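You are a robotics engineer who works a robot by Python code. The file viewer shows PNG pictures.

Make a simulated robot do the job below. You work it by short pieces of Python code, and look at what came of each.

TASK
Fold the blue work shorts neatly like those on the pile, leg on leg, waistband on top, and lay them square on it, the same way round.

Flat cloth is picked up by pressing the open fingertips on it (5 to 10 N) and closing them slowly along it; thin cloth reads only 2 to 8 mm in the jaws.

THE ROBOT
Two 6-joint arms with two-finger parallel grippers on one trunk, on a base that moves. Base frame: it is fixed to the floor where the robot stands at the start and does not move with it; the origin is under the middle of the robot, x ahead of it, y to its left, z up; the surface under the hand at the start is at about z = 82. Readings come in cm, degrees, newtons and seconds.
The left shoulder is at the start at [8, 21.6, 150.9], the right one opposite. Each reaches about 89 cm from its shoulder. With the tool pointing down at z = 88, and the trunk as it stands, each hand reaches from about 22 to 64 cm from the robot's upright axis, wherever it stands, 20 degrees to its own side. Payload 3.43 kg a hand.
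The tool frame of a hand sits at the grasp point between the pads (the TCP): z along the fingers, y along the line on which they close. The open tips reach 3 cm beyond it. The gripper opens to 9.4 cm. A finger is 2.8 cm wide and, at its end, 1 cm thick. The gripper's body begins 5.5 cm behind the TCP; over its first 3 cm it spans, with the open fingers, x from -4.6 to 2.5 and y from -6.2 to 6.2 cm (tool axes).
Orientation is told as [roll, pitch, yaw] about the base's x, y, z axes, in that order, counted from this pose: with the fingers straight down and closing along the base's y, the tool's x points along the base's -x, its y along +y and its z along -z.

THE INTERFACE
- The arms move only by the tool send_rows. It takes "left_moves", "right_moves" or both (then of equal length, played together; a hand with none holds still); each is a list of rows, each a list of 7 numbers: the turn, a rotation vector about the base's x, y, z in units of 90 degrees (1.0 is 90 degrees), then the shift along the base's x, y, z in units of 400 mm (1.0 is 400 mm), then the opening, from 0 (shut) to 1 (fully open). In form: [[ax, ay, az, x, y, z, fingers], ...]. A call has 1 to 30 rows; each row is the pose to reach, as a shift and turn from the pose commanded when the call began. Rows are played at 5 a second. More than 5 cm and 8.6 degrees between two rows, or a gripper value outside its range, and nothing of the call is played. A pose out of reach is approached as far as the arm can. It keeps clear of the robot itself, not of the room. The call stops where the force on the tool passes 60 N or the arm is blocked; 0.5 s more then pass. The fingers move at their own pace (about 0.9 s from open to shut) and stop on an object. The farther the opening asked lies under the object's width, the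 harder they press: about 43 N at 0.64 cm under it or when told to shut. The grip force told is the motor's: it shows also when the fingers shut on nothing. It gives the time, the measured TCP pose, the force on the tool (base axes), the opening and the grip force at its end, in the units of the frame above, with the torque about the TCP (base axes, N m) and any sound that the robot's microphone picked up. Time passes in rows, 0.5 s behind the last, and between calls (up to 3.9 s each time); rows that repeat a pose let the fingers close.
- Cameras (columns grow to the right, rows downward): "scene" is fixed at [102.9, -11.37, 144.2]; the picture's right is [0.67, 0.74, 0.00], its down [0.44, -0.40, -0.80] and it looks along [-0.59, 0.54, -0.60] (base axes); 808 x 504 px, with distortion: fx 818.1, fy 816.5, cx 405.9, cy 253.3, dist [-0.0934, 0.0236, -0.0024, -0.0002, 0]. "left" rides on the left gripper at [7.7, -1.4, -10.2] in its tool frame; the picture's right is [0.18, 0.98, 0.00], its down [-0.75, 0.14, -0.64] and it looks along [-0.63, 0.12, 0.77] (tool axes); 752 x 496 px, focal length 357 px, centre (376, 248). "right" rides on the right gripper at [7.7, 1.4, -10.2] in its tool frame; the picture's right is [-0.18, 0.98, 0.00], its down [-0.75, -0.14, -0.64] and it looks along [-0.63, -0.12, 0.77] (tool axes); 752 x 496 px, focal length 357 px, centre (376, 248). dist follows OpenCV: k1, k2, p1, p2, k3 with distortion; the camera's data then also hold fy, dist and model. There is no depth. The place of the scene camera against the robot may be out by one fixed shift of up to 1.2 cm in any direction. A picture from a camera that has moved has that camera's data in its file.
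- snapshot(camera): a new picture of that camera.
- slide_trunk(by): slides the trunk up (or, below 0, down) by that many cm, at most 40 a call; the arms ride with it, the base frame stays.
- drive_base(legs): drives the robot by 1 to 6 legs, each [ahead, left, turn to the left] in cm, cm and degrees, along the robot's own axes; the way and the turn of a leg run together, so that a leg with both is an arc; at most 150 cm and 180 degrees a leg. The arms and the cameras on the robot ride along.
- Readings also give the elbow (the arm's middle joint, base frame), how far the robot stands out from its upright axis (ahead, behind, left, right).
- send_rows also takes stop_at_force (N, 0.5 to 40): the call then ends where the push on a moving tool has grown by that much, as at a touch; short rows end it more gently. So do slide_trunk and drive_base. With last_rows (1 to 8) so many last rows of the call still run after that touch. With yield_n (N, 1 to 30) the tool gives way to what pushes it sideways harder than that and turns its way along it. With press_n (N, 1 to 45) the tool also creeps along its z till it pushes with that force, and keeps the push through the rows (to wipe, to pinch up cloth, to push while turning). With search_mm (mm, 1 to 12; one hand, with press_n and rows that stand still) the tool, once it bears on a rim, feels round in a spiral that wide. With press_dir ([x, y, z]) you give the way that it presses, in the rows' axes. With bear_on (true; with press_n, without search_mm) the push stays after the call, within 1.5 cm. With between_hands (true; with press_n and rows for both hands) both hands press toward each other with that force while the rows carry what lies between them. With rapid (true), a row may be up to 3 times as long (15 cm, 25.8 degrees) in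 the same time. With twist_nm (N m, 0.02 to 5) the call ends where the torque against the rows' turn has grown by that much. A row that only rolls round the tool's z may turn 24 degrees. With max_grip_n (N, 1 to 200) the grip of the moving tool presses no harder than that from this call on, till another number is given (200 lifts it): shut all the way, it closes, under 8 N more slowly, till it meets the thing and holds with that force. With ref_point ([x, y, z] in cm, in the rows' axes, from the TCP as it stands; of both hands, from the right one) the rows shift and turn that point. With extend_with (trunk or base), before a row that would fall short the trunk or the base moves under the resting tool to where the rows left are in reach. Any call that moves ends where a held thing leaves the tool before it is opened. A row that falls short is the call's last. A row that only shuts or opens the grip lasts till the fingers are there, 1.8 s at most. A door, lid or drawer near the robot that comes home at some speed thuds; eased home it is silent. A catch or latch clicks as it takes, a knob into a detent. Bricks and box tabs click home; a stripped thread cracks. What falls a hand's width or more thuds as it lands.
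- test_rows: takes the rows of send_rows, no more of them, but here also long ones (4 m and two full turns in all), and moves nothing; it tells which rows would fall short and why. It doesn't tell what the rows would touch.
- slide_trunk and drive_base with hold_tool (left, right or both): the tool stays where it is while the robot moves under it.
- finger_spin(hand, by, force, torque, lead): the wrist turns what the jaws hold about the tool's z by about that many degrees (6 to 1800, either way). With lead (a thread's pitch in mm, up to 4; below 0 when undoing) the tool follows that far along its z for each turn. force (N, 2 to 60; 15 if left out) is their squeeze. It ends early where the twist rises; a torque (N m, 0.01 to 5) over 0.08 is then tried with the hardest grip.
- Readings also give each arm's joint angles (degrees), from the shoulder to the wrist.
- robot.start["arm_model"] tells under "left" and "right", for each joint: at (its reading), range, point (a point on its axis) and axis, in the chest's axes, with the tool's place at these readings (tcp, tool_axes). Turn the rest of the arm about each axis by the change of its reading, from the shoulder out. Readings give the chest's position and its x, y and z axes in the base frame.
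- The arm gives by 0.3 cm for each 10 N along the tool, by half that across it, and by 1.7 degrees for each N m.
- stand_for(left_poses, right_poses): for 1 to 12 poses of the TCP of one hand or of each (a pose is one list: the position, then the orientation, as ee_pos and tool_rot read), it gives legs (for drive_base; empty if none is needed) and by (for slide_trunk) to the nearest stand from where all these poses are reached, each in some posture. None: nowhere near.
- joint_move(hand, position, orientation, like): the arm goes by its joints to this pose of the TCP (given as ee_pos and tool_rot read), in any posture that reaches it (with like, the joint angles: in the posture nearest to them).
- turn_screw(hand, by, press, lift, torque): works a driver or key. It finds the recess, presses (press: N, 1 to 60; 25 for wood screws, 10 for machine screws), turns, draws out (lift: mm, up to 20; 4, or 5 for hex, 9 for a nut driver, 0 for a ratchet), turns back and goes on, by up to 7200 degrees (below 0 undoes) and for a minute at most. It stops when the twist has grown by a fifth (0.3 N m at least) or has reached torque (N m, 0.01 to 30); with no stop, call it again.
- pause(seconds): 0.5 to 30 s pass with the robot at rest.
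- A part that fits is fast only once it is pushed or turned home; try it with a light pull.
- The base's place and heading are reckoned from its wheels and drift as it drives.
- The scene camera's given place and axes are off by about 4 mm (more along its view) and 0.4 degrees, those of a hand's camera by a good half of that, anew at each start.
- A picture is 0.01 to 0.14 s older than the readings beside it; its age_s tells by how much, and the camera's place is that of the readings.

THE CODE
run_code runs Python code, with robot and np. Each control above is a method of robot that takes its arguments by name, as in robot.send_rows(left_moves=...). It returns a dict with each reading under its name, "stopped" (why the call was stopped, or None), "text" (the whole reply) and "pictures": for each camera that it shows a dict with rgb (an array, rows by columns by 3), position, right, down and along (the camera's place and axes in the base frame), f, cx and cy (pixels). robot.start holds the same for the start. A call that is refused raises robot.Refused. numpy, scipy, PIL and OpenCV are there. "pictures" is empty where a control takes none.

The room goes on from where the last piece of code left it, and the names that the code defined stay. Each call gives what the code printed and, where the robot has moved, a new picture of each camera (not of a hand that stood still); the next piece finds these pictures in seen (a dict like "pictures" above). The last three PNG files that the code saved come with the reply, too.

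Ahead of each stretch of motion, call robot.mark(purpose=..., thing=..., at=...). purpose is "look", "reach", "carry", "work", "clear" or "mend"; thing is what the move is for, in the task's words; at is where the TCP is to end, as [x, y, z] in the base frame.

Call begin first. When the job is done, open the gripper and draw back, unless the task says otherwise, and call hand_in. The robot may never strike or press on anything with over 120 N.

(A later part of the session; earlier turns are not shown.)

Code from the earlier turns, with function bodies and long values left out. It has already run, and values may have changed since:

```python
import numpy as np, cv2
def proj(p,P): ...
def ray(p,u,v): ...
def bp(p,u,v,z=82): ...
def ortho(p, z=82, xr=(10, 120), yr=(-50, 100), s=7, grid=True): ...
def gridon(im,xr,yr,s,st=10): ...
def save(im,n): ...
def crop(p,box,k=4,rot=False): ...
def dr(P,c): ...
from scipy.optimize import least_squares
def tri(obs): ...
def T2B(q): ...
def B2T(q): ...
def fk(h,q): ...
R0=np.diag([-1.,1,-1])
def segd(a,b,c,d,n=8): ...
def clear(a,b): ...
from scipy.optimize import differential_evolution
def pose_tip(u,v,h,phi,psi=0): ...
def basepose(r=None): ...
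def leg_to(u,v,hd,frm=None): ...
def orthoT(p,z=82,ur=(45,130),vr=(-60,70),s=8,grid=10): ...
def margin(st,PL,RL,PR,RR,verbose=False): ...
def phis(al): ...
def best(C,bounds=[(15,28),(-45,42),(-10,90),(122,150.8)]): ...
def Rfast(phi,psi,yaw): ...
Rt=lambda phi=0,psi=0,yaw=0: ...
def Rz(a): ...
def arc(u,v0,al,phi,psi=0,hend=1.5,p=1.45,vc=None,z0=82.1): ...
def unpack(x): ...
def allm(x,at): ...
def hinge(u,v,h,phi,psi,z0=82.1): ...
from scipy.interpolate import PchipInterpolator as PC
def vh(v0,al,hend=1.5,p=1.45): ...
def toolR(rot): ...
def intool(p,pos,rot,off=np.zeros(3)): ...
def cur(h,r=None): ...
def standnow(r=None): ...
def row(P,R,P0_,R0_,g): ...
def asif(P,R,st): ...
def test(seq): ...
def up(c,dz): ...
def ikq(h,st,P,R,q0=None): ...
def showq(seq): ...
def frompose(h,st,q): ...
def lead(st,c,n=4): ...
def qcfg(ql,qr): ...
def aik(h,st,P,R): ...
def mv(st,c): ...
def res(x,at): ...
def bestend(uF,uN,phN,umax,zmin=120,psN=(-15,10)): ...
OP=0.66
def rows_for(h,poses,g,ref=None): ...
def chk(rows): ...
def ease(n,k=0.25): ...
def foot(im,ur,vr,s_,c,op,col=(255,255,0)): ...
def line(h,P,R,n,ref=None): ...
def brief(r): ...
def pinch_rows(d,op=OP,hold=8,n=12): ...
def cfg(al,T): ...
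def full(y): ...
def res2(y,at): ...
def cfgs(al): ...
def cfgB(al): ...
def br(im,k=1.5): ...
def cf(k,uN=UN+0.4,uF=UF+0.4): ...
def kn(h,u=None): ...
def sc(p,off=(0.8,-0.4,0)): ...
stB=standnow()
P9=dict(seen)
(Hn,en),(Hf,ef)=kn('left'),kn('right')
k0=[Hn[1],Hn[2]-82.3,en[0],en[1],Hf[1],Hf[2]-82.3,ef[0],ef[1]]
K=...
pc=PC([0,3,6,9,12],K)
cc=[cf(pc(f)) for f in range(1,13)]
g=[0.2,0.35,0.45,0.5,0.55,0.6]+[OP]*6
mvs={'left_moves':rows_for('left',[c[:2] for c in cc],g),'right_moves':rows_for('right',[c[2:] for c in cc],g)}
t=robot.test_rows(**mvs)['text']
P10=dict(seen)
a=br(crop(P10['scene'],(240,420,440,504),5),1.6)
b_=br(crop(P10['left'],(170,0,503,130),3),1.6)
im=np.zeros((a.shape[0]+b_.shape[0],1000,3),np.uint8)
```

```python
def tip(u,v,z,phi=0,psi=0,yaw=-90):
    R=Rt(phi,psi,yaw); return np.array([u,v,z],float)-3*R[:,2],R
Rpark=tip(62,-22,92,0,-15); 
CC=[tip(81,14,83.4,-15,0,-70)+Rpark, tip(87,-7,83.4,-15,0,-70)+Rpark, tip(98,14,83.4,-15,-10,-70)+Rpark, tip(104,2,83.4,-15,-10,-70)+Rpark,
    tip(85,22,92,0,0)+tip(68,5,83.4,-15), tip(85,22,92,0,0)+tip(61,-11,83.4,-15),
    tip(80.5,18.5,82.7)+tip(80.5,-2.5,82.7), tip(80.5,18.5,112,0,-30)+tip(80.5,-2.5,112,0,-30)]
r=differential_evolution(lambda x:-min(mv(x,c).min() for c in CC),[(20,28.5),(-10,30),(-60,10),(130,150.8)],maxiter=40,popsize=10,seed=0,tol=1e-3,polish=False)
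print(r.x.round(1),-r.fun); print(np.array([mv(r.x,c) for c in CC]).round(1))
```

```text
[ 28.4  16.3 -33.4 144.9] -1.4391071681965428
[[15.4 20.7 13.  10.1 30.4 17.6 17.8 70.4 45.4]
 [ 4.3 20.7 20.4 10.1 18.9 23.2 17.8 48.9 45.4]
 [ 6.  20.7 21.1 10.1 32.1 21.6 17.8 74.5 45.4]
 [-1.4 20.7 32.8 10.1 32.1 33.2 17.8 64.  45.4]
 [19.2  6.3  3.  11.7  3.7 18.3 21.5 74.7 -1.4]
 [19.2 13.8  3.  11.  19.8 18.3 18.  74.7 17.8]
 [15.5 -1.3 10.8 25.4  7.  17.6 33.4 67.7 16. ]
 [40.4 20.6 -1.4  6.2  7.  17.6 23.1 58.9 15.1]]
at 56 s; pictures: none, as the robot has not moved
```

```python
def layc(x,i):
    v,z=[(-43.5,110),(-32,100),(-19,87.5)][i]; t=x[4+4*i:8+4*i]
    return tip(103,v,z,t[0],t[1],-180)+tip(82.5,v,z,t[2],t[3],-180)
bd=[(20,29),(-20,35),(-75,0),(130,150.8)]+[(-60,0),(-25,10)]*2+[(-60,-10),(-25,10)]*2+[(-60,-35),(-15,10)]*2
for ids in ([0,1,2],[2],[0],[1,2]):
    r=differential_evolution(lambda x:-min(mv(x[:4],layc(x,i)).min() for i in ids),bd,maxiter=120,popsize=6,seed=0,tol=1e-3,polish=False)
    print(ids,r.x[:4].round(1),r.x[4:].reshape(3,4).round(0).tolist(),-r.fun); print(np.array([mv(r.x[:4],layc(r.x,i)) for i in ids]).round(1))
for stc in ([28,10,-22,141],[28,12,-28,141],[28,8,-30,138]):
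    print(stc);print(np.array([mv(stc,c) for c in CC]).round(1))
```

```text
[0, 1, 2] [ 29.   10.8 -44.5 130.3] [[-60.0, -25.0, -13.0, -18.0], [-47.0, -20.0, -21.0, -15.0], [-59.0, -5.0, -35.0, -15.0]] 4.26057224285784
[[ 4.3  5.4 31.9  6.   5.4 21.8 26.3 51.  35.5]
 [ 8.   8.7 23.6  7.2  5.1 15.2 17.5 58.6 22. ]
 [ 5.3  6.1 22.9 13.9  4.3 10.8 12.9 76.6  4.3]]
[2] [ 29.   17.9 -46.8 130. ] [[-41.0, -16.0, -35.0, 4.0], [-32.0, -1.0, -28.0, -7.0], [-60.0, -13.0, -35.0, -15.0]] 5.448204683512039
[[ 5.4  5.5 29.5 16.3  5.5 10.3 13.4 71.3  9.4]]
[0] [ 28.9 -15.7 -50.7 145.2] [[-59.0, -5.0, -0.0, -25.0], [-36.0, -11.0, -13.0, -22.0], [-57.0, 3.0, -44.0, -0.0]] 10.41357724984572
[[10.5 10.4 16.4 10.4 10.4 24.6 28.8 87.  10.4]]
[1, 2] [ 29.   17.3 -46.8 130. ] [[-37.0, 0.0, -44.0, -5.0], [-54.0, -21.0, -19.0, -16.0], [-60.0, -12.0, -35.0, -15.0]] 5.302417261961406
[[ 5.5  6.2 29.8 10.1  5.4 16.6 19.9 57.3 26.7]
 [ 5.5  5.4 28.9 16.2  5.3 10.3 13.4 71.9  8.9]]
[28, 10, -22, 141]
[[16.3 28.1  9.2  6.6 30.4 14.1 13.6 64.5 48.5]
 [ 5.6 28.1 16.7  6.6 18.9 19.6 13.6 42.3 48.5]
 [ 6.  28.1 18.5  6.6 32.1 19.1 13.6 67.1 48.5]
 [-1.2 28.1 30.6  6.6 30.8 31.3 13.6 56.4 48.5]
 [19.   9.2  0.3  6.6  1.7 15.4 17.  68.1  0.4]
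 [19.  18.8  0.3  5.8 17.8 15.4 13.7 68.1 17.6]
 [16.5  3.6  7.6 14.5  7.  14.1 21.7 62.1 19.9]
 [39.9 24.4 -4.9  1.5  7.  14.7 19.3 56.4 16.8]]
[28, 12, -28, 141]
[[17.4 25.8  9.2  6.6 30.4 13.9 13.7 69.6 44.9]
 [ 6.6 25.8 16.1  6.6 18.9 18.8 13.7 47.  44.9]
 [ 7.4 25.8 17.7  6.6 32.1 18.1 13.7 72.5 44.9]
 [ 0.1 25.8 27.7  6.6 30.7 27.8 13.7 61.6 44.9]
 [20.4  8.4 -0.1  7.5  1.8 14.9 17.5 73.4 -1.9]
 [20.4 17.5 -0.1  6.5 18.  14.9 13.9 73.4 15.8]
 [17.6  1.9  7.4 16.6  7.  13.9 24.  67.  16.5]
 [41.4 22.6 -5.5  2.6  7.  14.5 20.1 60.6 14.3]]
[28, 8, -30, 138]
[[20.3 27.9  5.6  4.  30.4 10.8 10.8 78.8 36. ]
 [10.7 27.9 11.5  4.  18.9 14.1 10.8 53.3 36. ]
 [ 9.9 27.9 13.9  4.  31.4 14.5 10.8 79.8 36. ]
 [ 3.2 27.9 20.3  4.  27.6 20.2 10.8 67.8 36. ]
 [22.7  8.  -2.9  5.6 -0.6 12.  15.9 82.  -7.4]
 [22.7 18.3 -2.9  3.4 15.4 12.  11.2 82.   8.2]
 [20.7  2.1  4.6 14.7  7.  10.8 21.9 76.1 10.8]
 [43.9 21.4 -9.5  1.2  7.  12.1 19.  72.7  7.8]]
at 56 s; pictures: none, as the robot has not moved
```

```python
robot.mark(purpose='mend',thing='blue work shorts, folded-back side seam',at=[float(a) for a in T2B([80,13,86.4])])
last=robot.slide_trunk(by=9); print(last['stopped'])
lg=leg_to(27.7,10.5,-24); print(lg)
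last=robot.drive_base(legs=[lg]); brief(last); stC=standnow(); print(stC)
def jpath(goal,n,g):
    st=standnow(); out={}
    for h in goal:
        q0=np.array(last[h+'_joint angles']); q1,e=ikq(h,st,*goal[h]); print(h,q0,q1.round(0),round(e,2))
        ps=[frompose(h,st,q0+(q1-q0)*f) for f in ease(n)]
        g0=last[h+'_opening']/9.4; out[h+'_moves']=rows_for(h,ps,np.clip(g0+(g[h]-g0)*ease(n),0,1)); print(chk(out[h+'_moves']),np.array([p[0] for p in ps[::4]]).round(0).tolist())
    return out
mvs=jpath({'left':tip(79,12,93,-10,0,-72),'right':tip(63,-20,91,0,-10,-90)},22,{'left':1,'right':OP})
t=robot.test_rows(**mvs)['text']; print(t)
if t.startswith('every') and max(chk(m)[0] for m in mvs.values())<4.9 and max(chk(m)[1] for m in mvs.values())<8.5:
    last=robot.send_rows(**mvs); brief(last)
```

```text
None
[9.46, 48.71, -73.9]
t 61.8 stopped None
left [ 61.36 -21.75 105.42] [17.9, 21.8, -151.2] F [0.0, 1.3, 0.5] open 6.24 grip 0.0
right [ 77.82 -49.39 105.19] [12.0, 46.0, -151.0] F [0.8, 0.5, -2.1] open 6.22 grip 0.1
[ 28.54906572   8.16797688 -24.48298464 139.05      ]
left [ -54.9   20.2    0.   109.   -23.9 -110.3 -100.3] [  11.    4.    0.  117.   11. -118.  -53.] 0.0
(np.float64(2.6), np.float64(5.7)) [[62.0, -21.0, 105.0], [67.0, -17.0, 103.0], [74.0, -9.0, 101.0], [78.0, -1.0, 98.0], [79.0, 7.0, 97.0], [79.0, 12.0, 96.0]]
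right [ 19.4  26.9   0.   89.3  30.9 -80.  129.6] [ -15.   -2.    0.  119.    2. -108.   81.] 0.0
(np.float64(2.3), np.float64(5.0)) [[78.0, -49.0, 105.0], [77.0, -43.0, 102.0], [75.0, -35.0, 99.0], [71.0, -28.0, 96.0], [66.0, -23.0, 95.0], [63.0, -20.0, 94.0]]
left hand would fall short: row 16, 17, 18, 19, 20, 21, 22 (row 16: joint 5 at its end (1 is at the shoulder); short by 1.1 cm and 3.0 degrees; the last pose is in reach with the trunk moved by 5.0 cm; with extend_with the robot looks for a place from which the rows are in reach)
at 62 s; pictures: scene, right, left
```

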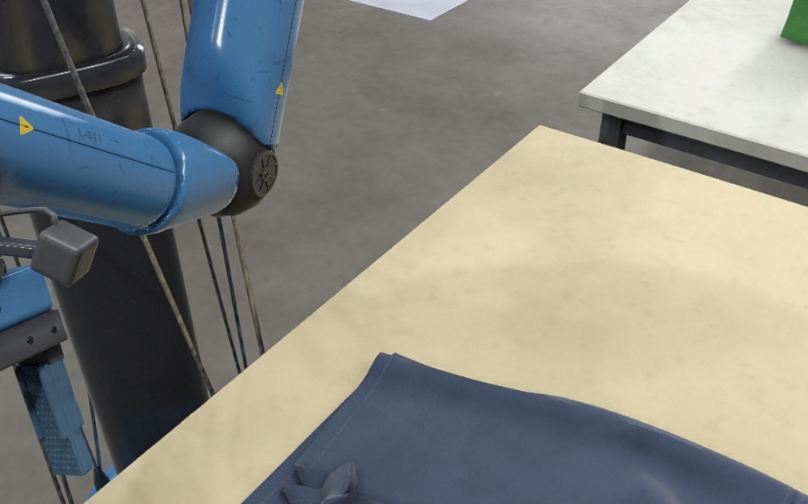

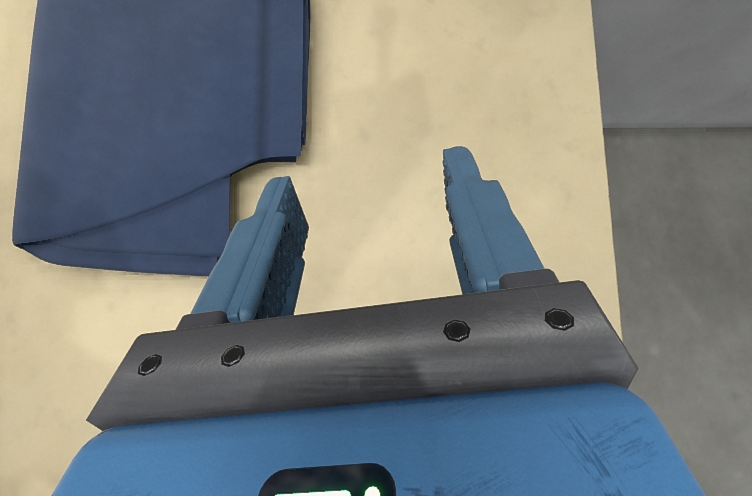

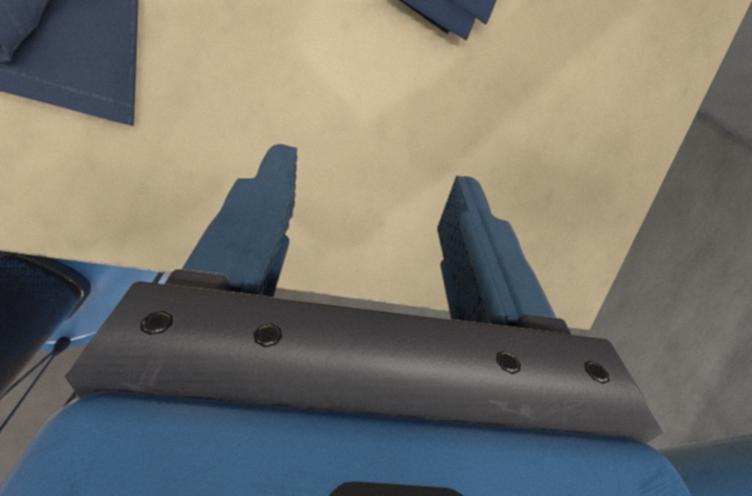

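```python
P11=dict(seen)
mvs=jpath({'left':tip(79.5,13,89,-12,-5,-72),'right':tip(63,-20,91,0,-10,-90)},20,{'left':1,'right':OP})
t=robot.test_rows(**mvs)['text']; print(t)
if t.startswith('every') and max(chk(m)[0] for m in mvs.values())<4.9 and max(chk(m)[1] for m in mvs.values())<8.5:
    last=robot.send_rows(**mvs); brief(last)
save(br(orthoT(P11['right'],85,ur=(60,115),vr=(-55,-5),s=16,grid=5),1.3),'c1.png')
save(br(orthoT(P11['left'],82.3,ur=(45,90),vr=(-45,5),s=14,grid=5),1.1),'c2.png')
```

```text
left [ -54.9   20.2    0.   109.   -23.9 -110.3 -100.3] [  13.   -2.    0.  115.   11. -106.  -56.] 0.0
(np.float64(3.1), np.float64(6.5)) [[62.0, -21.0, 105.0], [69.0, -16.0, 102.0], [76.0, -7.0, 98.0], [79.0, 2.0, 95.0], [80.0, 11.0, 93.0]]
right [ 19.4  26.9   0.   89.3  30.9 -80.  129.6] [ -15.   -2.    0.  119.    2. -108.   81.] 0.0
(np.float64(2.5), np.float64(5.5)) [[78.0, -49.0, 105.0], [77.0, -42.0, 102.0], [74.0, -33.0, 98.0], [70.0, -26.0, 96.0], [64.0, -21.0, 94.0]]
every row is in reach
t 66.8 stopped None
left [79.33 13.67 91.9 ] [0.9, -12.7, -58.8] F [1.3, 1.9, -0.9] open 9.16 grip 0.1
right [ 62.51 -19.87  93.97] [10.0, -0.1, -77.1] F [1.1, -1.6, -0.9] open 6.22 grip 0.0
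at 67 s; pictures: scene, right, left, c1.png, c2.png
```

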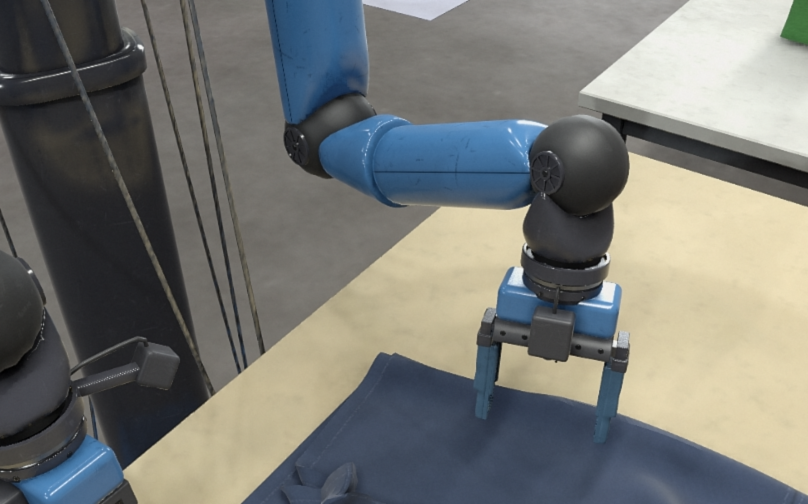

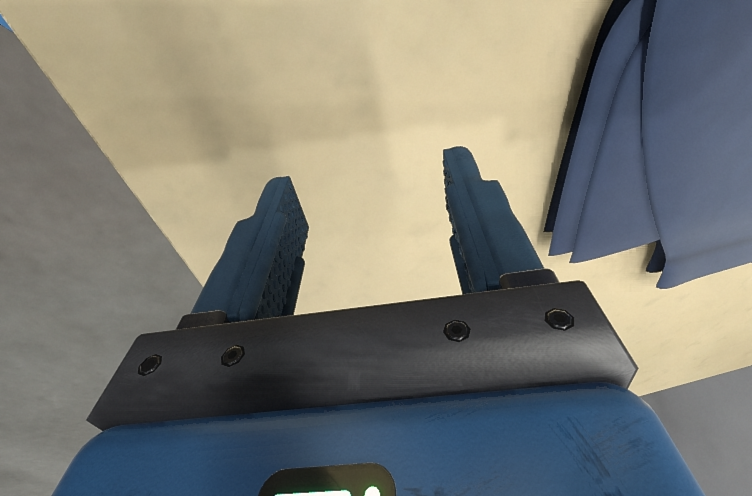

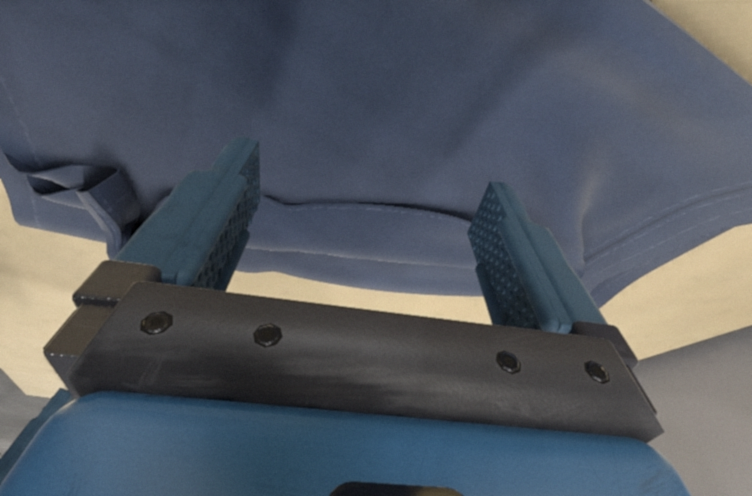

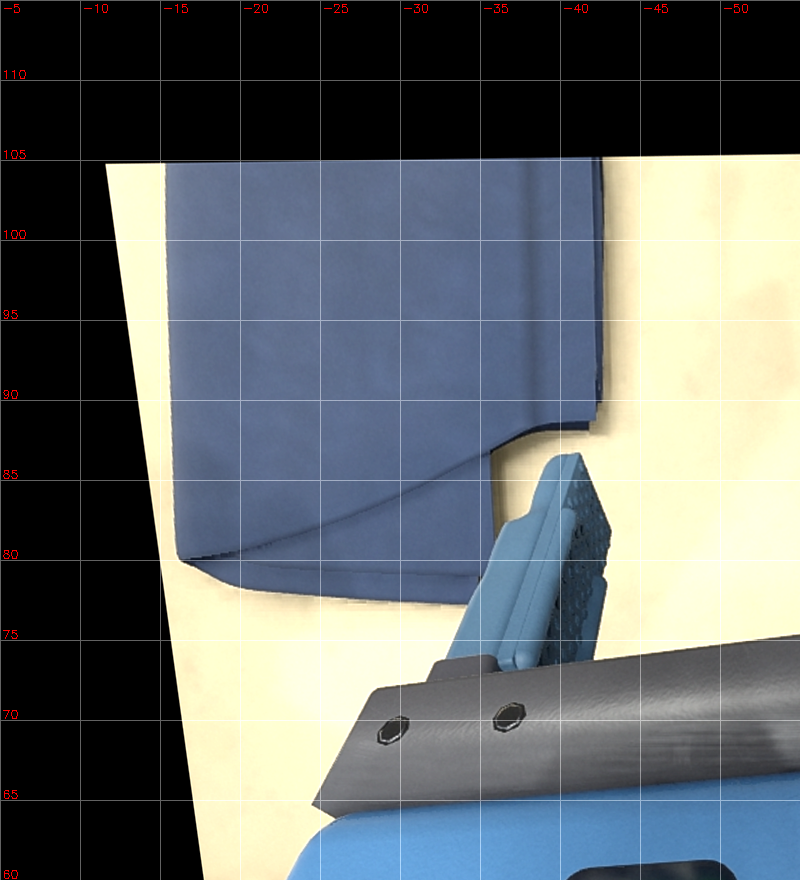

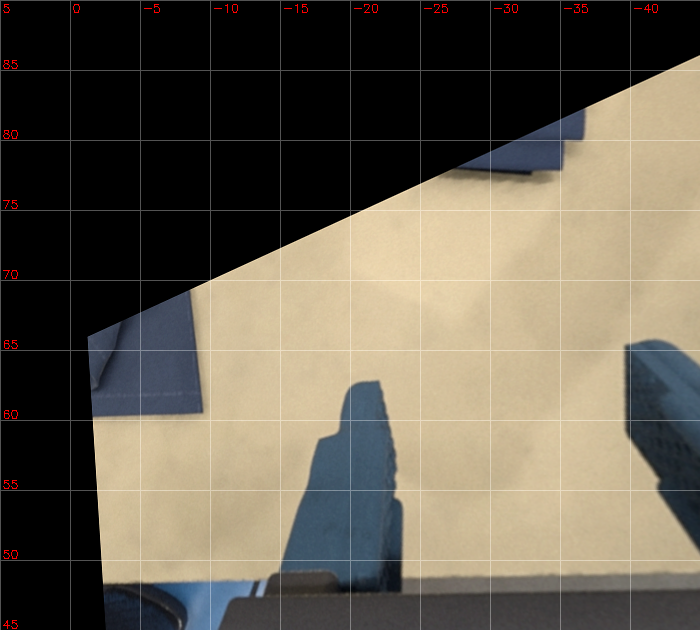

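```python
P12=dict(seen)
save(br(crop(P12['left'],(0,120,376,300),3),1.6),'c1.png'); save(br(crop(P12['left'],(376,100,752,320),3),1.6),'c2.png')
pr=sc(P10['right'],(0.2,-0.2,0))
X,e=tri([(pr,(66,229)),(P12['left'],(275,202))]); print('notch',B2T(X).round(1),e)
for a,b in [((351,463),(114,169)),((296,463),(8,157)),((282,488),(27,175))]:
    X,e=tri([(sc(P12['scene'],(1.0,-0.6,0)),a),(P12['left'],b)]); print(B2T(X).round(1),e)
# edge of flap: intersect left rays with the curve seen in the earlier right picture
cur_r=np.array([(0,264),(30,241),(66,229),(100,196),(150,160),(200,120),(245,90),(285,81)],float)
from scipy.interpolate import interp1d
f_=interp1d(cur_r[:,0],cur_r[:,1],bounds_error=False)
for uv in [(300,204),(340,202),(380,204),(420,208),(460,216)]:
    zs=np.arange(82.5,87,0.05); q=np.array([proj(pr,bp(P12['left'],*uv,z)) for z in zs]); er=np.abs(f_(q[:,0])-q[:,1]); i=np.nanargmin(er); print(uv,B2T(bp(P12['left'],*uv,zs[i])).round(1),er[i].round(1))
save(br(orthoT(P12['left'],84,ur=(55,110),vr=(-15,30),s=16,grid=5),1.4),'c3.png')
```

```text
notch [77.3  3.8 82.9] [array([-6.2,  3.4]), array([ 6.1, -1.9])]
[67.3  2.3 84. ] [array([2.8, 2.5]), array([-7.1, -0.2])]
[62.2 -0.1 83.5] [array([-1.6, -1.9]), array([5.7, 0.1])]
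[62.4 -2.5 82.6] [array([-2.4, -2.9]), array([7.3, 0. ])]
(300, 204) [78.5  4.3 83.1] 0.7
(340, 202) [80.8  5.8 83. ] 0.1
(380, 204) [83.3  6.9 82.9] 0.4
(420, 208) [85.8  8.1 83. ] 0.5
(460, 216) [88.5  9.1 83.3] 0.6
at 67 s; pictures: c1.png, c2.png, c3.png
```

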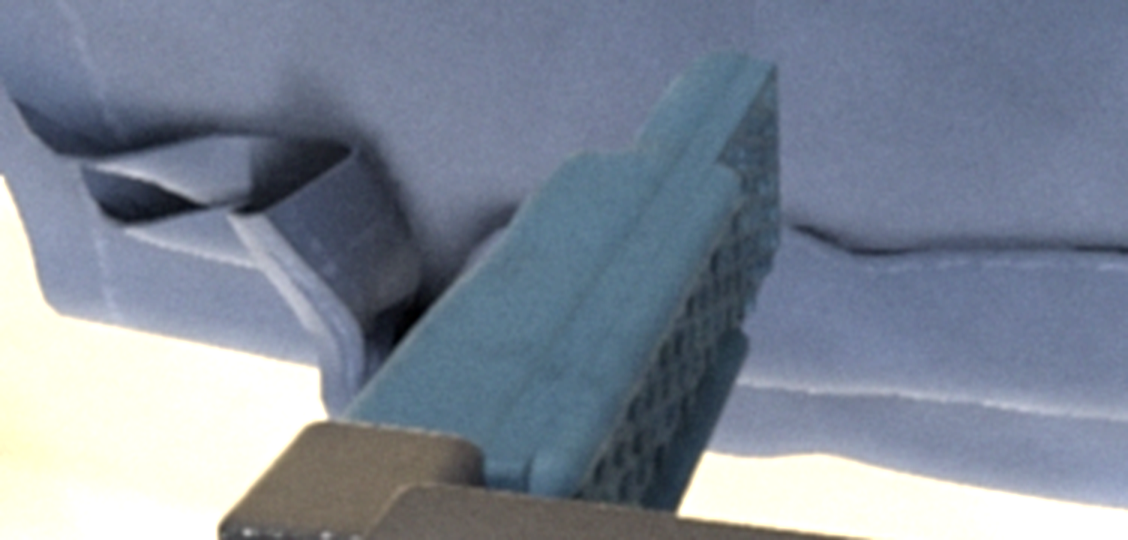

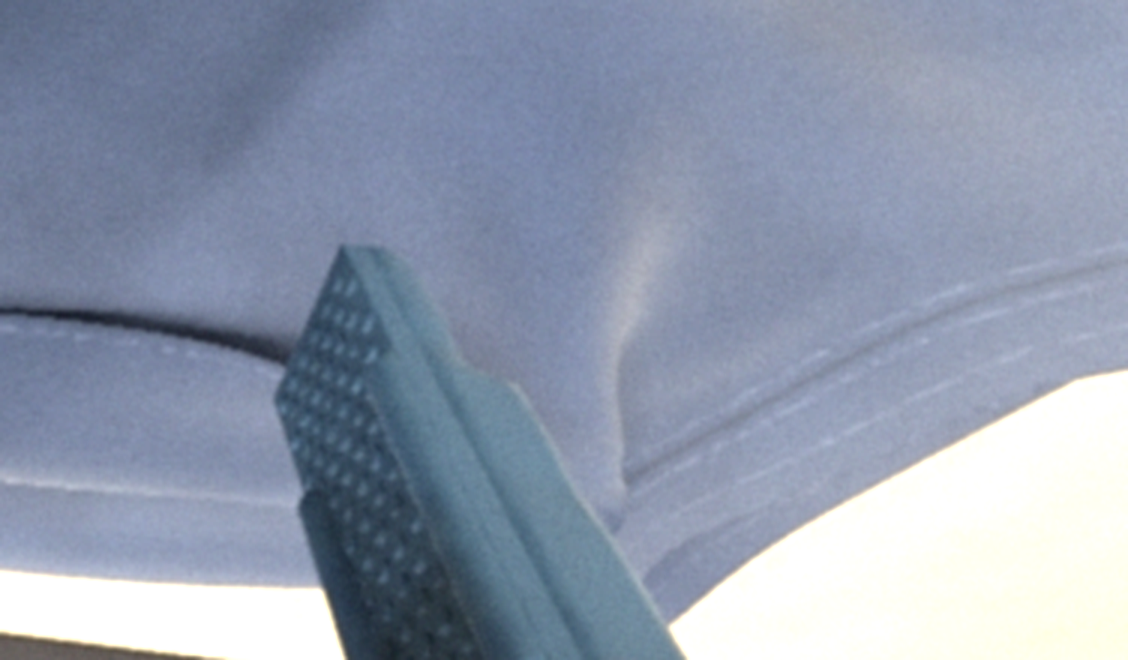

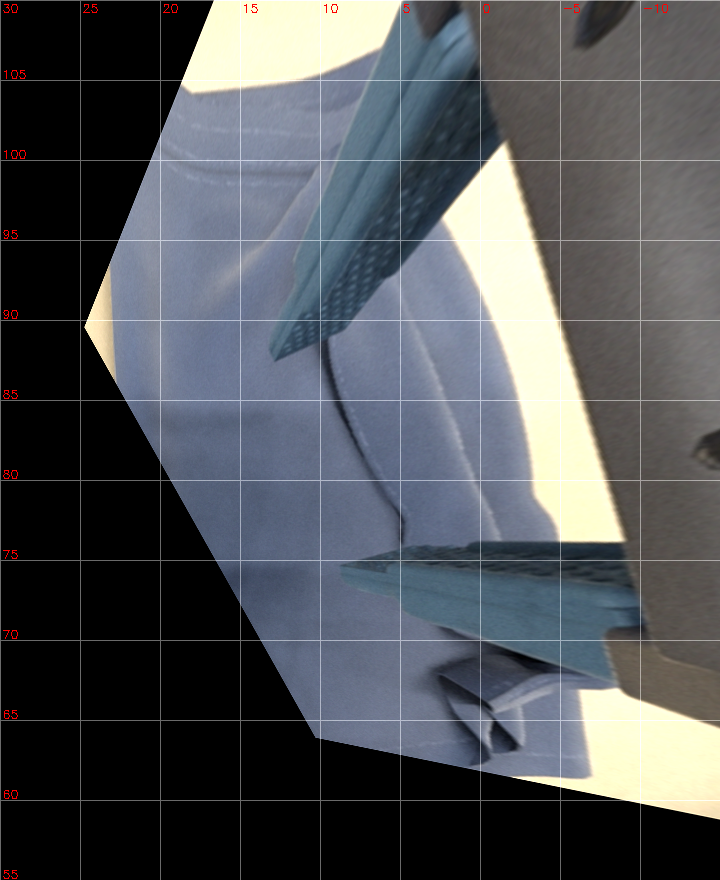

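```python
YS=-68; dS=np.array([np.sin(np.radians(22)),-np.cos(np.radians(22)),0])
S0=np.array([79.8,10.6,82.8])
ps=line('left',*tip(*S0,0,0,YS),8)
last=robot.send_rows(left_moves=rows_for('left',ps+ps[-1:]*2,1)); print(last['text']); brief(last)
```

```text
clock: 68.8
left_ee_pos: [75.49, 28.02, 85.76]
left_tool_rot: [0.0, -0.5, -55.2]
left_force: [1.2, 1.6, -1.4]
left_mean force: [1.24, 1.94, -1.79]
left_moment: [-0.23, 0.08, 0.02]
left_opening: 9.16
left_gripper_force: 0.1
left_joint angles: [2.9, 3.3, 0.0, 99.1, 0.3, -102.0, -46.3]
left_elbow: [43.9, 33.0, 103.1]
right_ee_pos: [65.36, -5.53, 93.98]
right_tool_rot: [10.0, -0.1, -77.1]
right_force: [1.2, -1.6, -0.8]
right_mean force: [1.17, -1.63, -0.82]
right_moment: [0.02, 0.15, -0.01]
right_opening: 6.22
right_gripper_force: 0.1
right_joint angles: [-15.3, -1.8, 0.0, 119.4, 1.5, -107.7, 81.3]
right_elbow: [32.1, -8.2, 102.7]
left joints allow a turn about the tool's z of: [120.0, -210.0]
trunk travel left (down, up): [-72.2, 11.8]
robot x, y, heading: [26.29, 14.11, -12.0]
stands out: [51.0, 39.0, 38.0, 38.0]
chest position: [26.05, 14.4, 139.06]
chest axes: [[0.9794, -0.202, 0.0], [0.202, 0.9794, 0.0], [0.0, 0.0, 1.0]]
t 68.8 stopped None
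left [79.82 10.6  85.76] [0.0, -0.5, -55.2] F [1.2, 1.6, -1.4] open 9.16 grip 0.1
right [ 62.51 -19.87  93.98] [10.0, -0.1, -77.1] F [1.2, -1.6, -0.8] open 6.22 grip 0.1
at 69 s; pictures: scene, left
```

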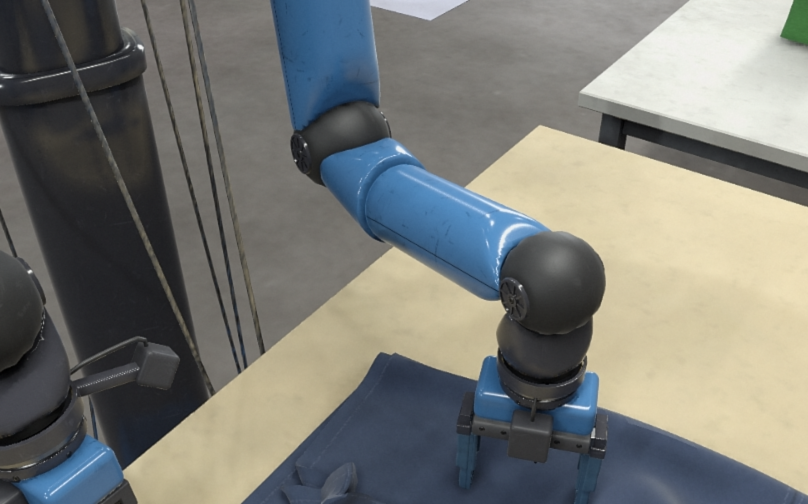

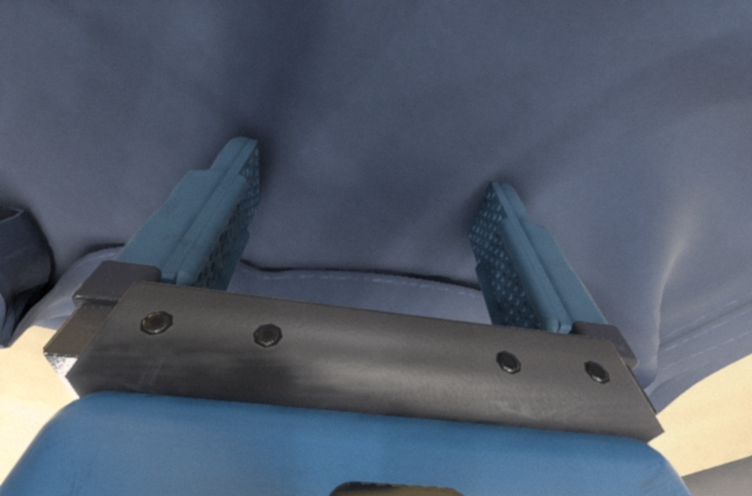

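```python
P13=dict(seen)
ps=line('left',*tip(*(S0+dS*11),0,0,YS),14)
last=robot.send_rows(left_moves=rows_for('left',ps,1)); brief(last)
save(br(orthoT(robot.snapshot(camera='left')['pictures']['left'],83,ur=(55,110),vr=(-15,30),s=16,grid=5),1.4),'c3.png')
```

```text
t 71.9 stopped None
left [83.91  0.41 85.82] [0.0, 0.1, -55.1] F [0.0, 1.8, -1.7] open 9.16 grip 0.1
right [ 62.5  -19.87  93.98] [10.0, -0.1, -77.1] F [1.1, -1.7, -0.8] open 6.22 grip 0.1
at 72 s; pictures: scene, left, c3.png
```

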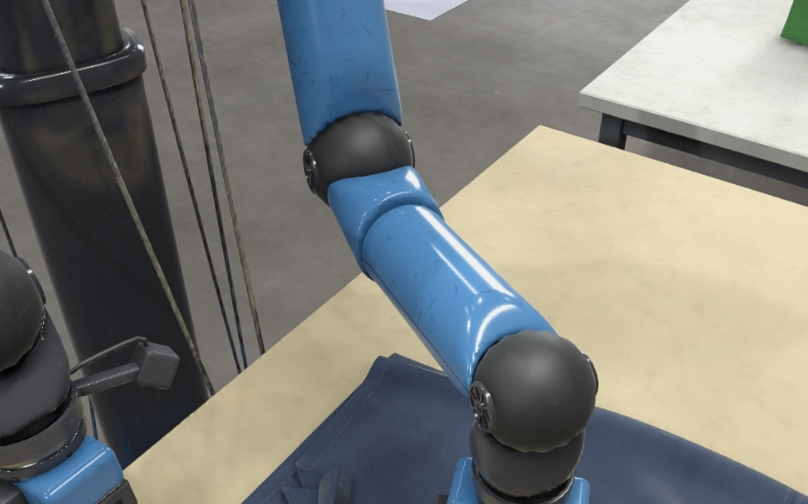

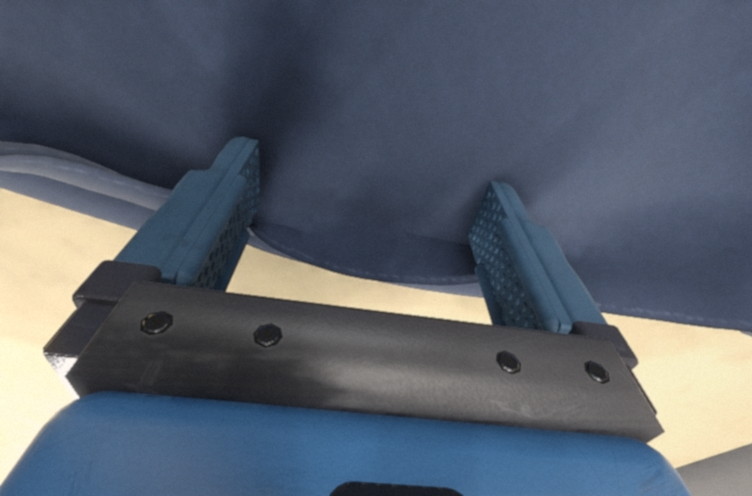

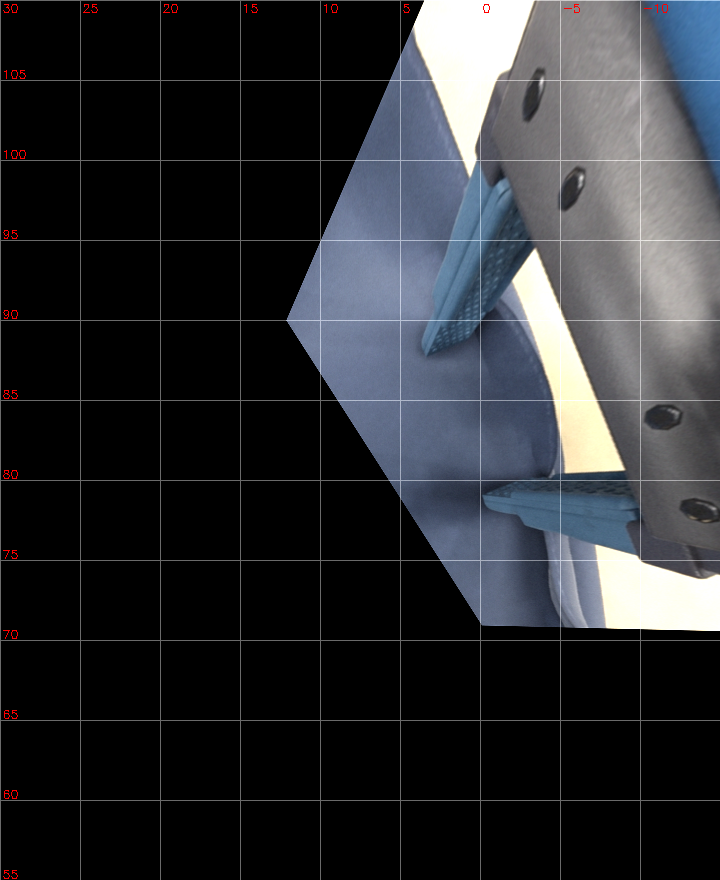

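```python
W=np.array([S0+dS*11,S0+dS*14+[0,0,0.1],S0+dS*16.5+[0,0,0.6],S0+dS*17.5+[0,0,4],S0+dS*14+[0,0,12.5]])
pc=PC([0,4,7,10,15],W); ps=[tip(*pc(f),0,-12*max(0,(f-8)/7),YS) for f in range(1,16)]
mvs={'left_moves':rows_for('left',ps,1)}; t=robot.test_rows(**mvs)['text']; print(t,chk(mvs['left_moves']))
if t.startswith('every'):
    last=robot.send_rows(**mvs); brief(last)
    save(br(orthoT(robot.snapshot(camera='left')['pictures']['left'],83,ur=(55,115),vr=(-20,25),s=16,grid=5),1.4),'c3.png')
```

```text
every row is in reach (np.float64(2.3), np.float64(1.7))
t 76.9 stopped None
left [84.36 -2.4  98.18] [11.1, -4.3, -55.6] F [2.8, 0.5, 1.7] open 9.16 grip 0.1
right [ 62.53 -19.89  93.96] [10.0, -0.1, -77.1] F [2.0, -1.2, -1.3] open 6.22 grip 0.1
at 77 s; pictures: scene, left, c3.png
```

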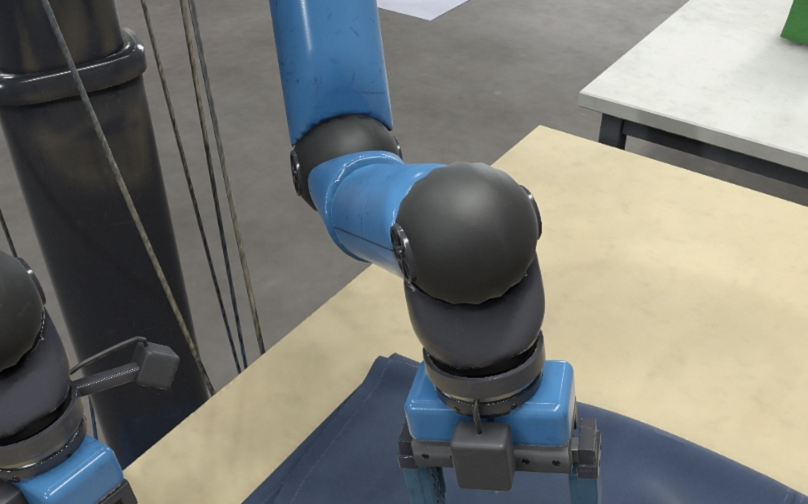

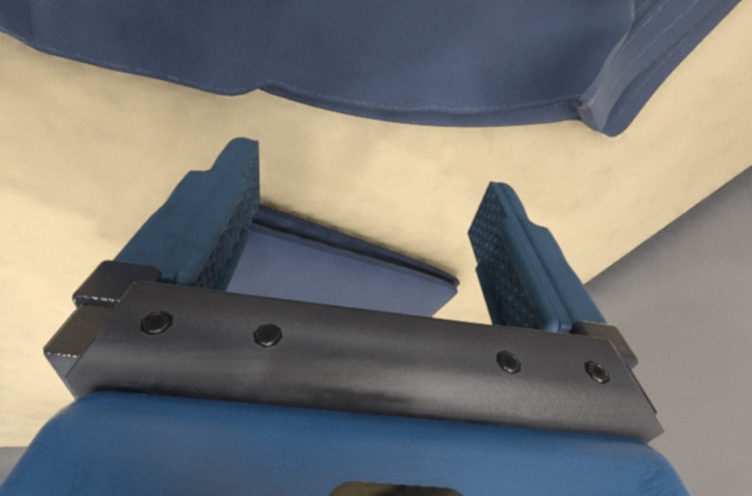

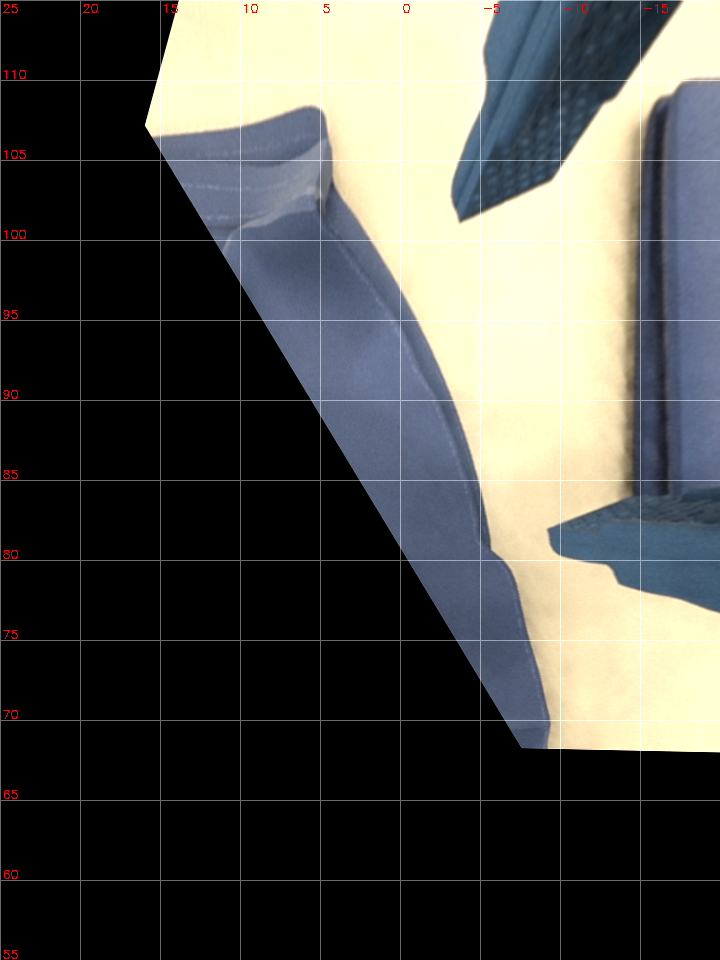

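```python
P14=dict(seen); stC=standnow(); print(stC)
SP=21.0
def Rx_(a): c,s_=np.cos(np.radians(a)),np.sin(np.radians(a)); return np.array([[1,0,0],[0,c,-s_],[0,s_,c]])
def Ry_(a): c,s_=np.cos(np.radians(a)),np.sin(np.radians(a)); return np.array([[c,0,s_],[0,1,0],[-s_,0,c]])
def pk(k,sp=None):
    # k: right tip u,v,z, turn, tilt L, splay L, tilt R, splay R
    u,v,z,g,tL,sL,tR,sR=k; M=Rz(g); sp=SP if sp is None else sp
    RL=M@Ry_(-tL)@Rx_(sL)@Rz(-90)@R0; RR=M@Ry_(-tR)@Rx_(sR)@Rz(90)@R0
    pR=np.array([u,v,z]); pL=pR+M@np.array([0,sp,0])
    return pL-3*RL[:,2],RL,pR-3*RR[:,2],RR
KK=np.array([[80.8,-2.7,82.6,0,0,0,0,0],[81,-2.7,92,0,15,0,10,0],[82,-2.7,102,0,30,0,20,0],[83,-3,110,-12,40,0,30,0],[83,-6,113,-45,40,5,30,5],[82.5,-18,113,-78,40,10,30,10],[82.5,-32,113,-90,45,10,30,10],[82.5,-43.5,110,-90,50,10,30,10],[82.5,-32,100,-90,50,5,35,10],[82.5,-19,87.5,-90,55,0,45,10]],float)
free=np.zeros(KK.shape,bool); free[1:,4:]=True; free[1:6,0:2]=True
sc_=np.tile([0.15,0.15,1,1,0.03,0.06,0.03,0.06],(len(KK),1)); sc_[-1,4:]=[.1,.15,.1,.15]
def un(y): K=KK.copy(); K[free]=y[4:]; return y[:4],K
def ms(y):
    st,K=un(y); Kf=np.vstack([K,(K[1:]+K[:-1])/2]); return np.array([mv(st,pk(k)) for k in Kf])
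def rs(y):
    st,K=un(y); return np.r_[np.minimum(ms(y).ravel()-1.3,0),((K-KK)*sc_)[free],0.04*np.diff(K[:,4:],2,axis=0).ravel(),0.01*(st-stC)]
y0=np.r_[28.4,10,-38,136,KK[free]]; l=np.r_[20,-10,-70,128,np.full(free.sum(),-200)]; h_=np.r_[28.6,30,0,150.8,np.full(free.sum(),200)]
r=least_squares(rs,y0,bounds=(l,h_),max_nfev=150,diff_step=1e-3); stD,KD=un(r.x); print(r.cost,stD.round(1)); print(KD.round(0)); print(ms(r.x)[:len(KK)].round(1))
showq([(stD,pk(k)) for k in KD])
```

```text
[ 28.62751405   8.24244741 -24.45377044 139.05      ]
0.9572923392853735 [ 28.6   7.8 -39.3 134.2]
[[ 81.  -3.  83.   0.   0.   0.   0.   0.]
 [ 81.  -3.  92.   0.  18.  -0.  10.  -0.]
 [ 82.  -3. 102.   0.  34.   0.  19.   0.]
 [ 83.  -3. 110. -12.  46.   2.  26.   3.]
 [ 84.  -8. 113. -45.  48.   5.  30.   8.]
 [ 84. -18. 113. -78.  49.  10.  33.  11.]
 [ 82. -32. 113. -90.  52.  13.  34.  11.]
 [ 82. -44. 110. -90.  56.  15.  34.  10.]
 [ 82. -32. 100. -90.  56.   8.  36.  11.]
 [ 82. -19.  88. -90.  56.   1.  40.  12.]]
[[25.1  1.1  1.2 14.7  7.   6.9 21.8 90.2  3.1]
 [35.7  7.9  2.   7.4  7.   6.9 17.4 89.8  2.3]
 [43.9 12.6  1.9  3.7  7.1  6.8 18.1 88.9  2. ]
 [43.9 14.5  1.3  1.9  7.4  7.5 20.4 93.8  1.3]
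 [30.9 14.4  3.7  1.3  7.5 11.6 21.5 89.2  1.3]
 [15.9 11.6 10.   1.3  7.1 18.  22.8 72.9  6.5]
 [ 7.6 10.8 18.7  1.8  6.1 23.5 23.4 58.3 19.1]
 [ 1.1  8.2 31.5  7.   5.9 30.1 23.9 50.1 30. ]
 [ 3.6  8.7 26.1  8.9  5.5 21.1 18.4 60.3 18.2]
 [ 1.1  3.8 23.3 14.4  1.1 19.2 17.2 73.   4.1]]
0 [  37.   -3.  115.   -0. -112.  -88.] 0.0 [-50.  48.  36.   0. -85. -79.] 0.0
1 [  37.   -9.  137.   -1. -110.  -88.] 0.0 [-51.  39.  70.  -2. -99. -79.] 0.0
2 [  36.   -8.  152.   -2. -110.  -88.] 0.0 [ -51.   40.   85.   -4. -107.  -80.] 0.0
3 [  41.    5.  152.    9. -111.  -96.] 0.0 [ -52.   45.   90.   -8. -110.  -71.] 0.0
4 [  36.   24.  127.   27. -107. -111.] 0.0 [ -52.   48.   89.  -21. -111.  -47.] 0.0
5 [  20.   40.   93.   33.  -94. -130.] 0.0 [ -47.   50.   82.  -34. -111.  -27.] 0.0
6 [   5.   51.   69.   31.  -77. -135.] 0.0 [ -34.   51.   79.  -34. -110.  -26.] 0.0
7 [  -3.   63.   37.   32.  -51. -139.] 0.0 [ -23.   52.   71.  -29. -100.  -30.] 0.0
8 [   7.   47.   52.   44.  -62. -152.] 0.0 [-35.  41.  72. -35. -96. -17.] 0.0
9 [  20.   43.   36.   57.  -67. -178.] 0.0 [-49.  39.  53. -41. -85.   7.] 0.0
at 77 s; pictures: none, as the robot has not moved
```

```python
def pk(k,sp=None):
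    u,v,z,g,tL,sL,tR,sR=k; M=Rz(g); sp=SP if sp is None else sp
    RL=M@Ry_(-tL)@Rx_(sL)@Rz(90)@R0; RR=M@Ry_(-tR)@Rx_(sR)@Rz(90)@R0
    pR=np.array([u,v,z]); pL=pR+M@np.array([0,sp,0])
    return pL-3*RL[:,2],RL,pR-3*RR[:,2],RR
def mv(st,c):
    a=aik('left',st,c[0],c[1]);b=aik('right',st,c[2],c[3])
    return np.array([68-a['D'],68-b['D'],(114-a['q6'])/2,(114-b['q6'])/2,clear(a,b),a['E'][2]-91,b['E'][2]-91,(54+a['q1']),(54-b['q1']),a['D']-25.5])
def ride(k,A,B):
    k=np.array(k,float); p=Rz(B[2]-A[2])@np.array([k[0]-A[0],k[1]-A[1],0]); k[0]=B[0]+p[0];k[1]=B[1]+p[1];k[3]+=B[2]-A[2]; k[2]+=B[3]-A[3]; return k
KK=np.array([[80.8,-2.7,82.6,0,0,0,0,0],[82,-2.7,93,0,15,0,10,0],[85,-2.7,104,-3,30,0,20,0],[89,-3,114,-25,40,0,30,0],[91,-6,116,-55,42,5,32,5],
             [82.5,-43.5,116,-90,50,10,35,10],[82.5,-32,100,-90,50,5,38,10],[82.5,-19,87.5,-90,55,0,45,10]],float)
free=np.zeros(KK.shape,bool); free[1:,4:]=True; free[1:5,0:2]=True
sc_=np.tile([0.15,0.15,1,1,0.03,0.06,0.03,0.06],(len(KK),1)); sc_[-1,4:]=[.1,.15,.1,.15]
def ms(y):
    st,K=un(y); Dh=np.r_[st[:3],stC[3]]; k4=ride(K[4],stC,Dh); k5=K[5].copy(); k5[2]+=st[3]-stC[3]
    L=[(stC,k) for k in K[:5]]+[(stC,(K[i]+K[i+1])/2) for i in range(4)]+[(Dh,(k4+K[5])/2),(Dh,K[5]),(st,(k5+K[6])/2),(st,K[6]),(st,(K[6]+K[7])/2),(st,K[7])]
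    return np.array([mv(a,pk(k)) for a,k in L])
def rs(y):
    st,K=un(y); return np.r_[np.minimum(ms(y).ravel()-2.5,0),((K-KK)*sc_)[free],0.04*np.diff(K[:,4:],2,axis=0).ravel(),0.01*(st-stC)]
y0=np.r_[28.4,11,-45,133,KK[free]]; l=np.r_[20,-10,-70,131,np.full(free.sum(),-200)]; h_=np.r_[28.8,30,0,150.8,np.full(free.sum(),200)]
r=least_squares(rs,y0,bounds=(l,h_),max_nfev=150,diff_step=1e-3); stD,KD=un(r.x); print(r.cost,stD.round(1)); print(KD.round(0)); print(ms(r.x).round(1))
Dh=np.r_[stD[:3],stC[3]]; print(ride(KD[4],stC,Dh).round(1))
seq=[(stC,pk(k)) for k in KD[:5]]+[(Dh,pk(KD[5]))]+[(stD,pk(k)) for k in KD[6:]]
showq(seq)
pre=pk(KD[0]+[0,0,7,0,5,0,5,0]); print(test(lead(stC,pre,5)+[(stC,pre)]+seq))
```

```text
0.8067313170415948 [ 28.8   9.5 -45.9 131. ]
[[ 81.  -3.  83.   0.   0.   0.   0.   0.]
 [ 82.  -3.  93.   0.  15.  -0.  10.  -0.]
 [ 85.  -3. 104.  -3.  29.  -0.  20.   0.]
 [ 89.  -3. 114. -25.  40.   2.  28.   1.]
 [ 91.  -6. 116. -55.  49.   8.  33.   5.]
 [ 82. -44. 116. -90.  56.  13.  35.   9.]
 [ 82. -32. 100. -90.  57.   8.  37.  10.]
 [ 82. -19.  88. -90.  58.   0.  36.  11.]]
[[18.8  3.7  5.8 13.3  7.  12.  20.3 68.6 17.  23.7]
 [28.7 11.   4.3  7.5  7.  11.7 18.3 67.3 16.2 13.8]
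 [34.3 14.8  2.5  4.3  7.1 12.2 20.1 67.7 15.6  8.2]
 [28.3 13.6  3.6  2.5  7.  16.6 25.1 74.2 12.6 14.2]
 [16.4  9.9 12.2  2.6  6.5 21.6 28.2 71.7 11.6 26.1]
 [24.   7.5  4.9  9.9  7.  11.8 18.8 68.  16.6 18.5]
 [31.8 13.2  3.3  5.8  7.  11.9 19.  67.4 16.  10.7]
 [31.9 14.7  2.6  3.3  7.  13.9 22.2 71.5 14.3 10.6]
 [22.4 12.1  8.   2.6  6.8 18.8 26.4 73.3 12.  20.1]
 [ 9.8  7.9 19.2  5.5  6.3 25.5 29.8 64.  18.9 32.7]
 [ 2.3  4.8 28.5  9.4  6.  33.2 32.8 57.9 25.5 40.2]
 [ 4.5  6.3 25.5  9.1  6.8 20.  21.  62.8 20.4 38. ]
 [ 5.9  6.9 23.3  9.4  6.5 16.5 18.3 68.1 14.9 36.6]
 [ 5.4  5.9 21.7 11.2  5.  14.1 16.3 74.6  8.7 37.1]
 [ 3.5  3.7 20.2 13.9  2.3 13.4 15.9 81.4  2.4 39. ]]
[ 81.7 -26.5 116.  -76.4  49.    8.1  32.7   5. ]
0 [  15.    2.  101.    0. -102.  100.] 0.0 [-37.  35.  53.   0. -87. -77.] 0.0
1 [  13.   -2.  123.   -3. -105.  100.] 0.0 [-38.  29.  80.  -3. -99. -77.] 0.0
2 [  14.    4.  134.   -4. -109.   95.] 0.0 [ -38.   34.   91.   -6. -105.  -76.] 0.0
3 [  20.   24.  122.   12. -107.   77.] 0.0 [ -41.   45.   87.  -18. -109.  -58.] 0.0
4 [ 18.  38.  95.  28. -90.  56.] 0.0 [ -42.   51.   76.  -31. -109.  -34.] 0.0
5 [  4.  60.  45.  32. -57.  44.] 0.0 [-28.  59.  58. -30. -95. -29.] 0.0
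6 [ 14.  44.  62.  44. -67.  33.] 0.0 [-39.  48.  66. -34. -95. -19.] 0.0
7 [ 27.  37.  51.  57. -74.   9.] 0.0 [-52.  43.  52. -37. -86.   2.] 0.0
every row is in reach
at 77 s; pictures: scene
```

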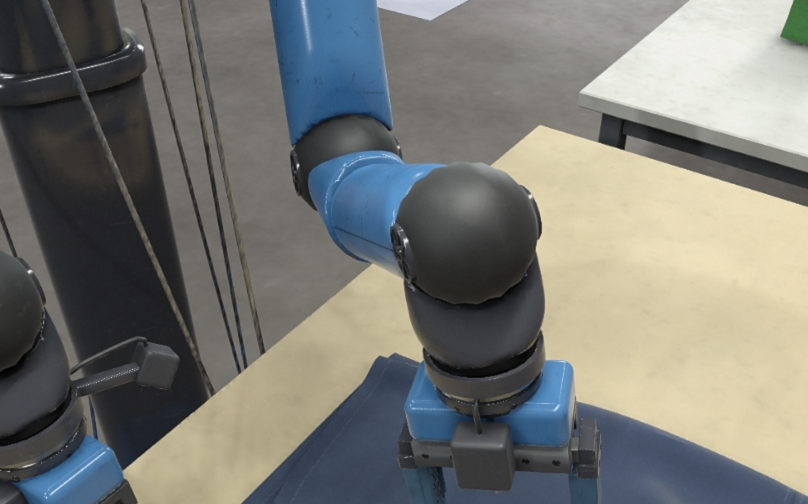

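```python
OP2=0.85
pre=pk([80.8,-2.7,90.5,0,6,0,6,0])
mvs=jpath({'left':pre[:2],'right':pre[2:]},28,{'left':OP2,'right':OP2})
t=robot.test_rows(**mvs)['text']; print(t)
if t.startswith('every') and max(chk(m)[0] for m in mvs.values())<4.9 and max(chk(m)[1] for m in mvs.values())<8.55:
    robot.mark(purpose='reach',thing='blue work shorts, crotch line',at=[float(a) for a in T2B([80.8,-2.7,85.6])])
    last=robot.send_rows(**mvs); brief(last)
```

```text
left [ -13.    18.5    0.   101.    -7.8 -109.9  -33.8] [  14.    1.    0.  116.   -1. -111.  100.] 0.0
(np.float64(1.0), np.float64(7.0)) [[84.0, -2.0, 98.0], [85.0, 0.0, 98.0], [85.0, 4.0, 97.0], [84.0, 8.0, 96.0], [83.0, 12.0, 95.0], [82.0, 15.0, 94.0], [81.0, 18.0, 94.0]]
right [ -15.3   -1.8    0.   119.4    1.5 -107.7   81.3] [-38.  30.   0.  75.  -1. -99. -77.] 0.0
(np.float64(1.1), np.float64(8.0)) [[63.0, -20.0, 94.0], [65.0, -19.0, 93.0], [69.0, -17.0, 93.0], [72.0, -14.0, 93.0], [75.0, -11.0, 93.0], [78.0, -7.0, 93.0], [80.0, -4.0, 93.0]]
every row is in reach
t 82.9 stopped None
left [80.55 18.27 93.52] [-5.9, -0.3, 102.6] F [-0.4, 2.0, 0.5] open 7.97 grip 0.1
right [80.5  -2.66 93.46] [-5.9, 0.0, 102.8] F [0.4, -1.2, -1.7] open 7.81 grip 0.1
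at 83 s; pictures: scene, right, left
```

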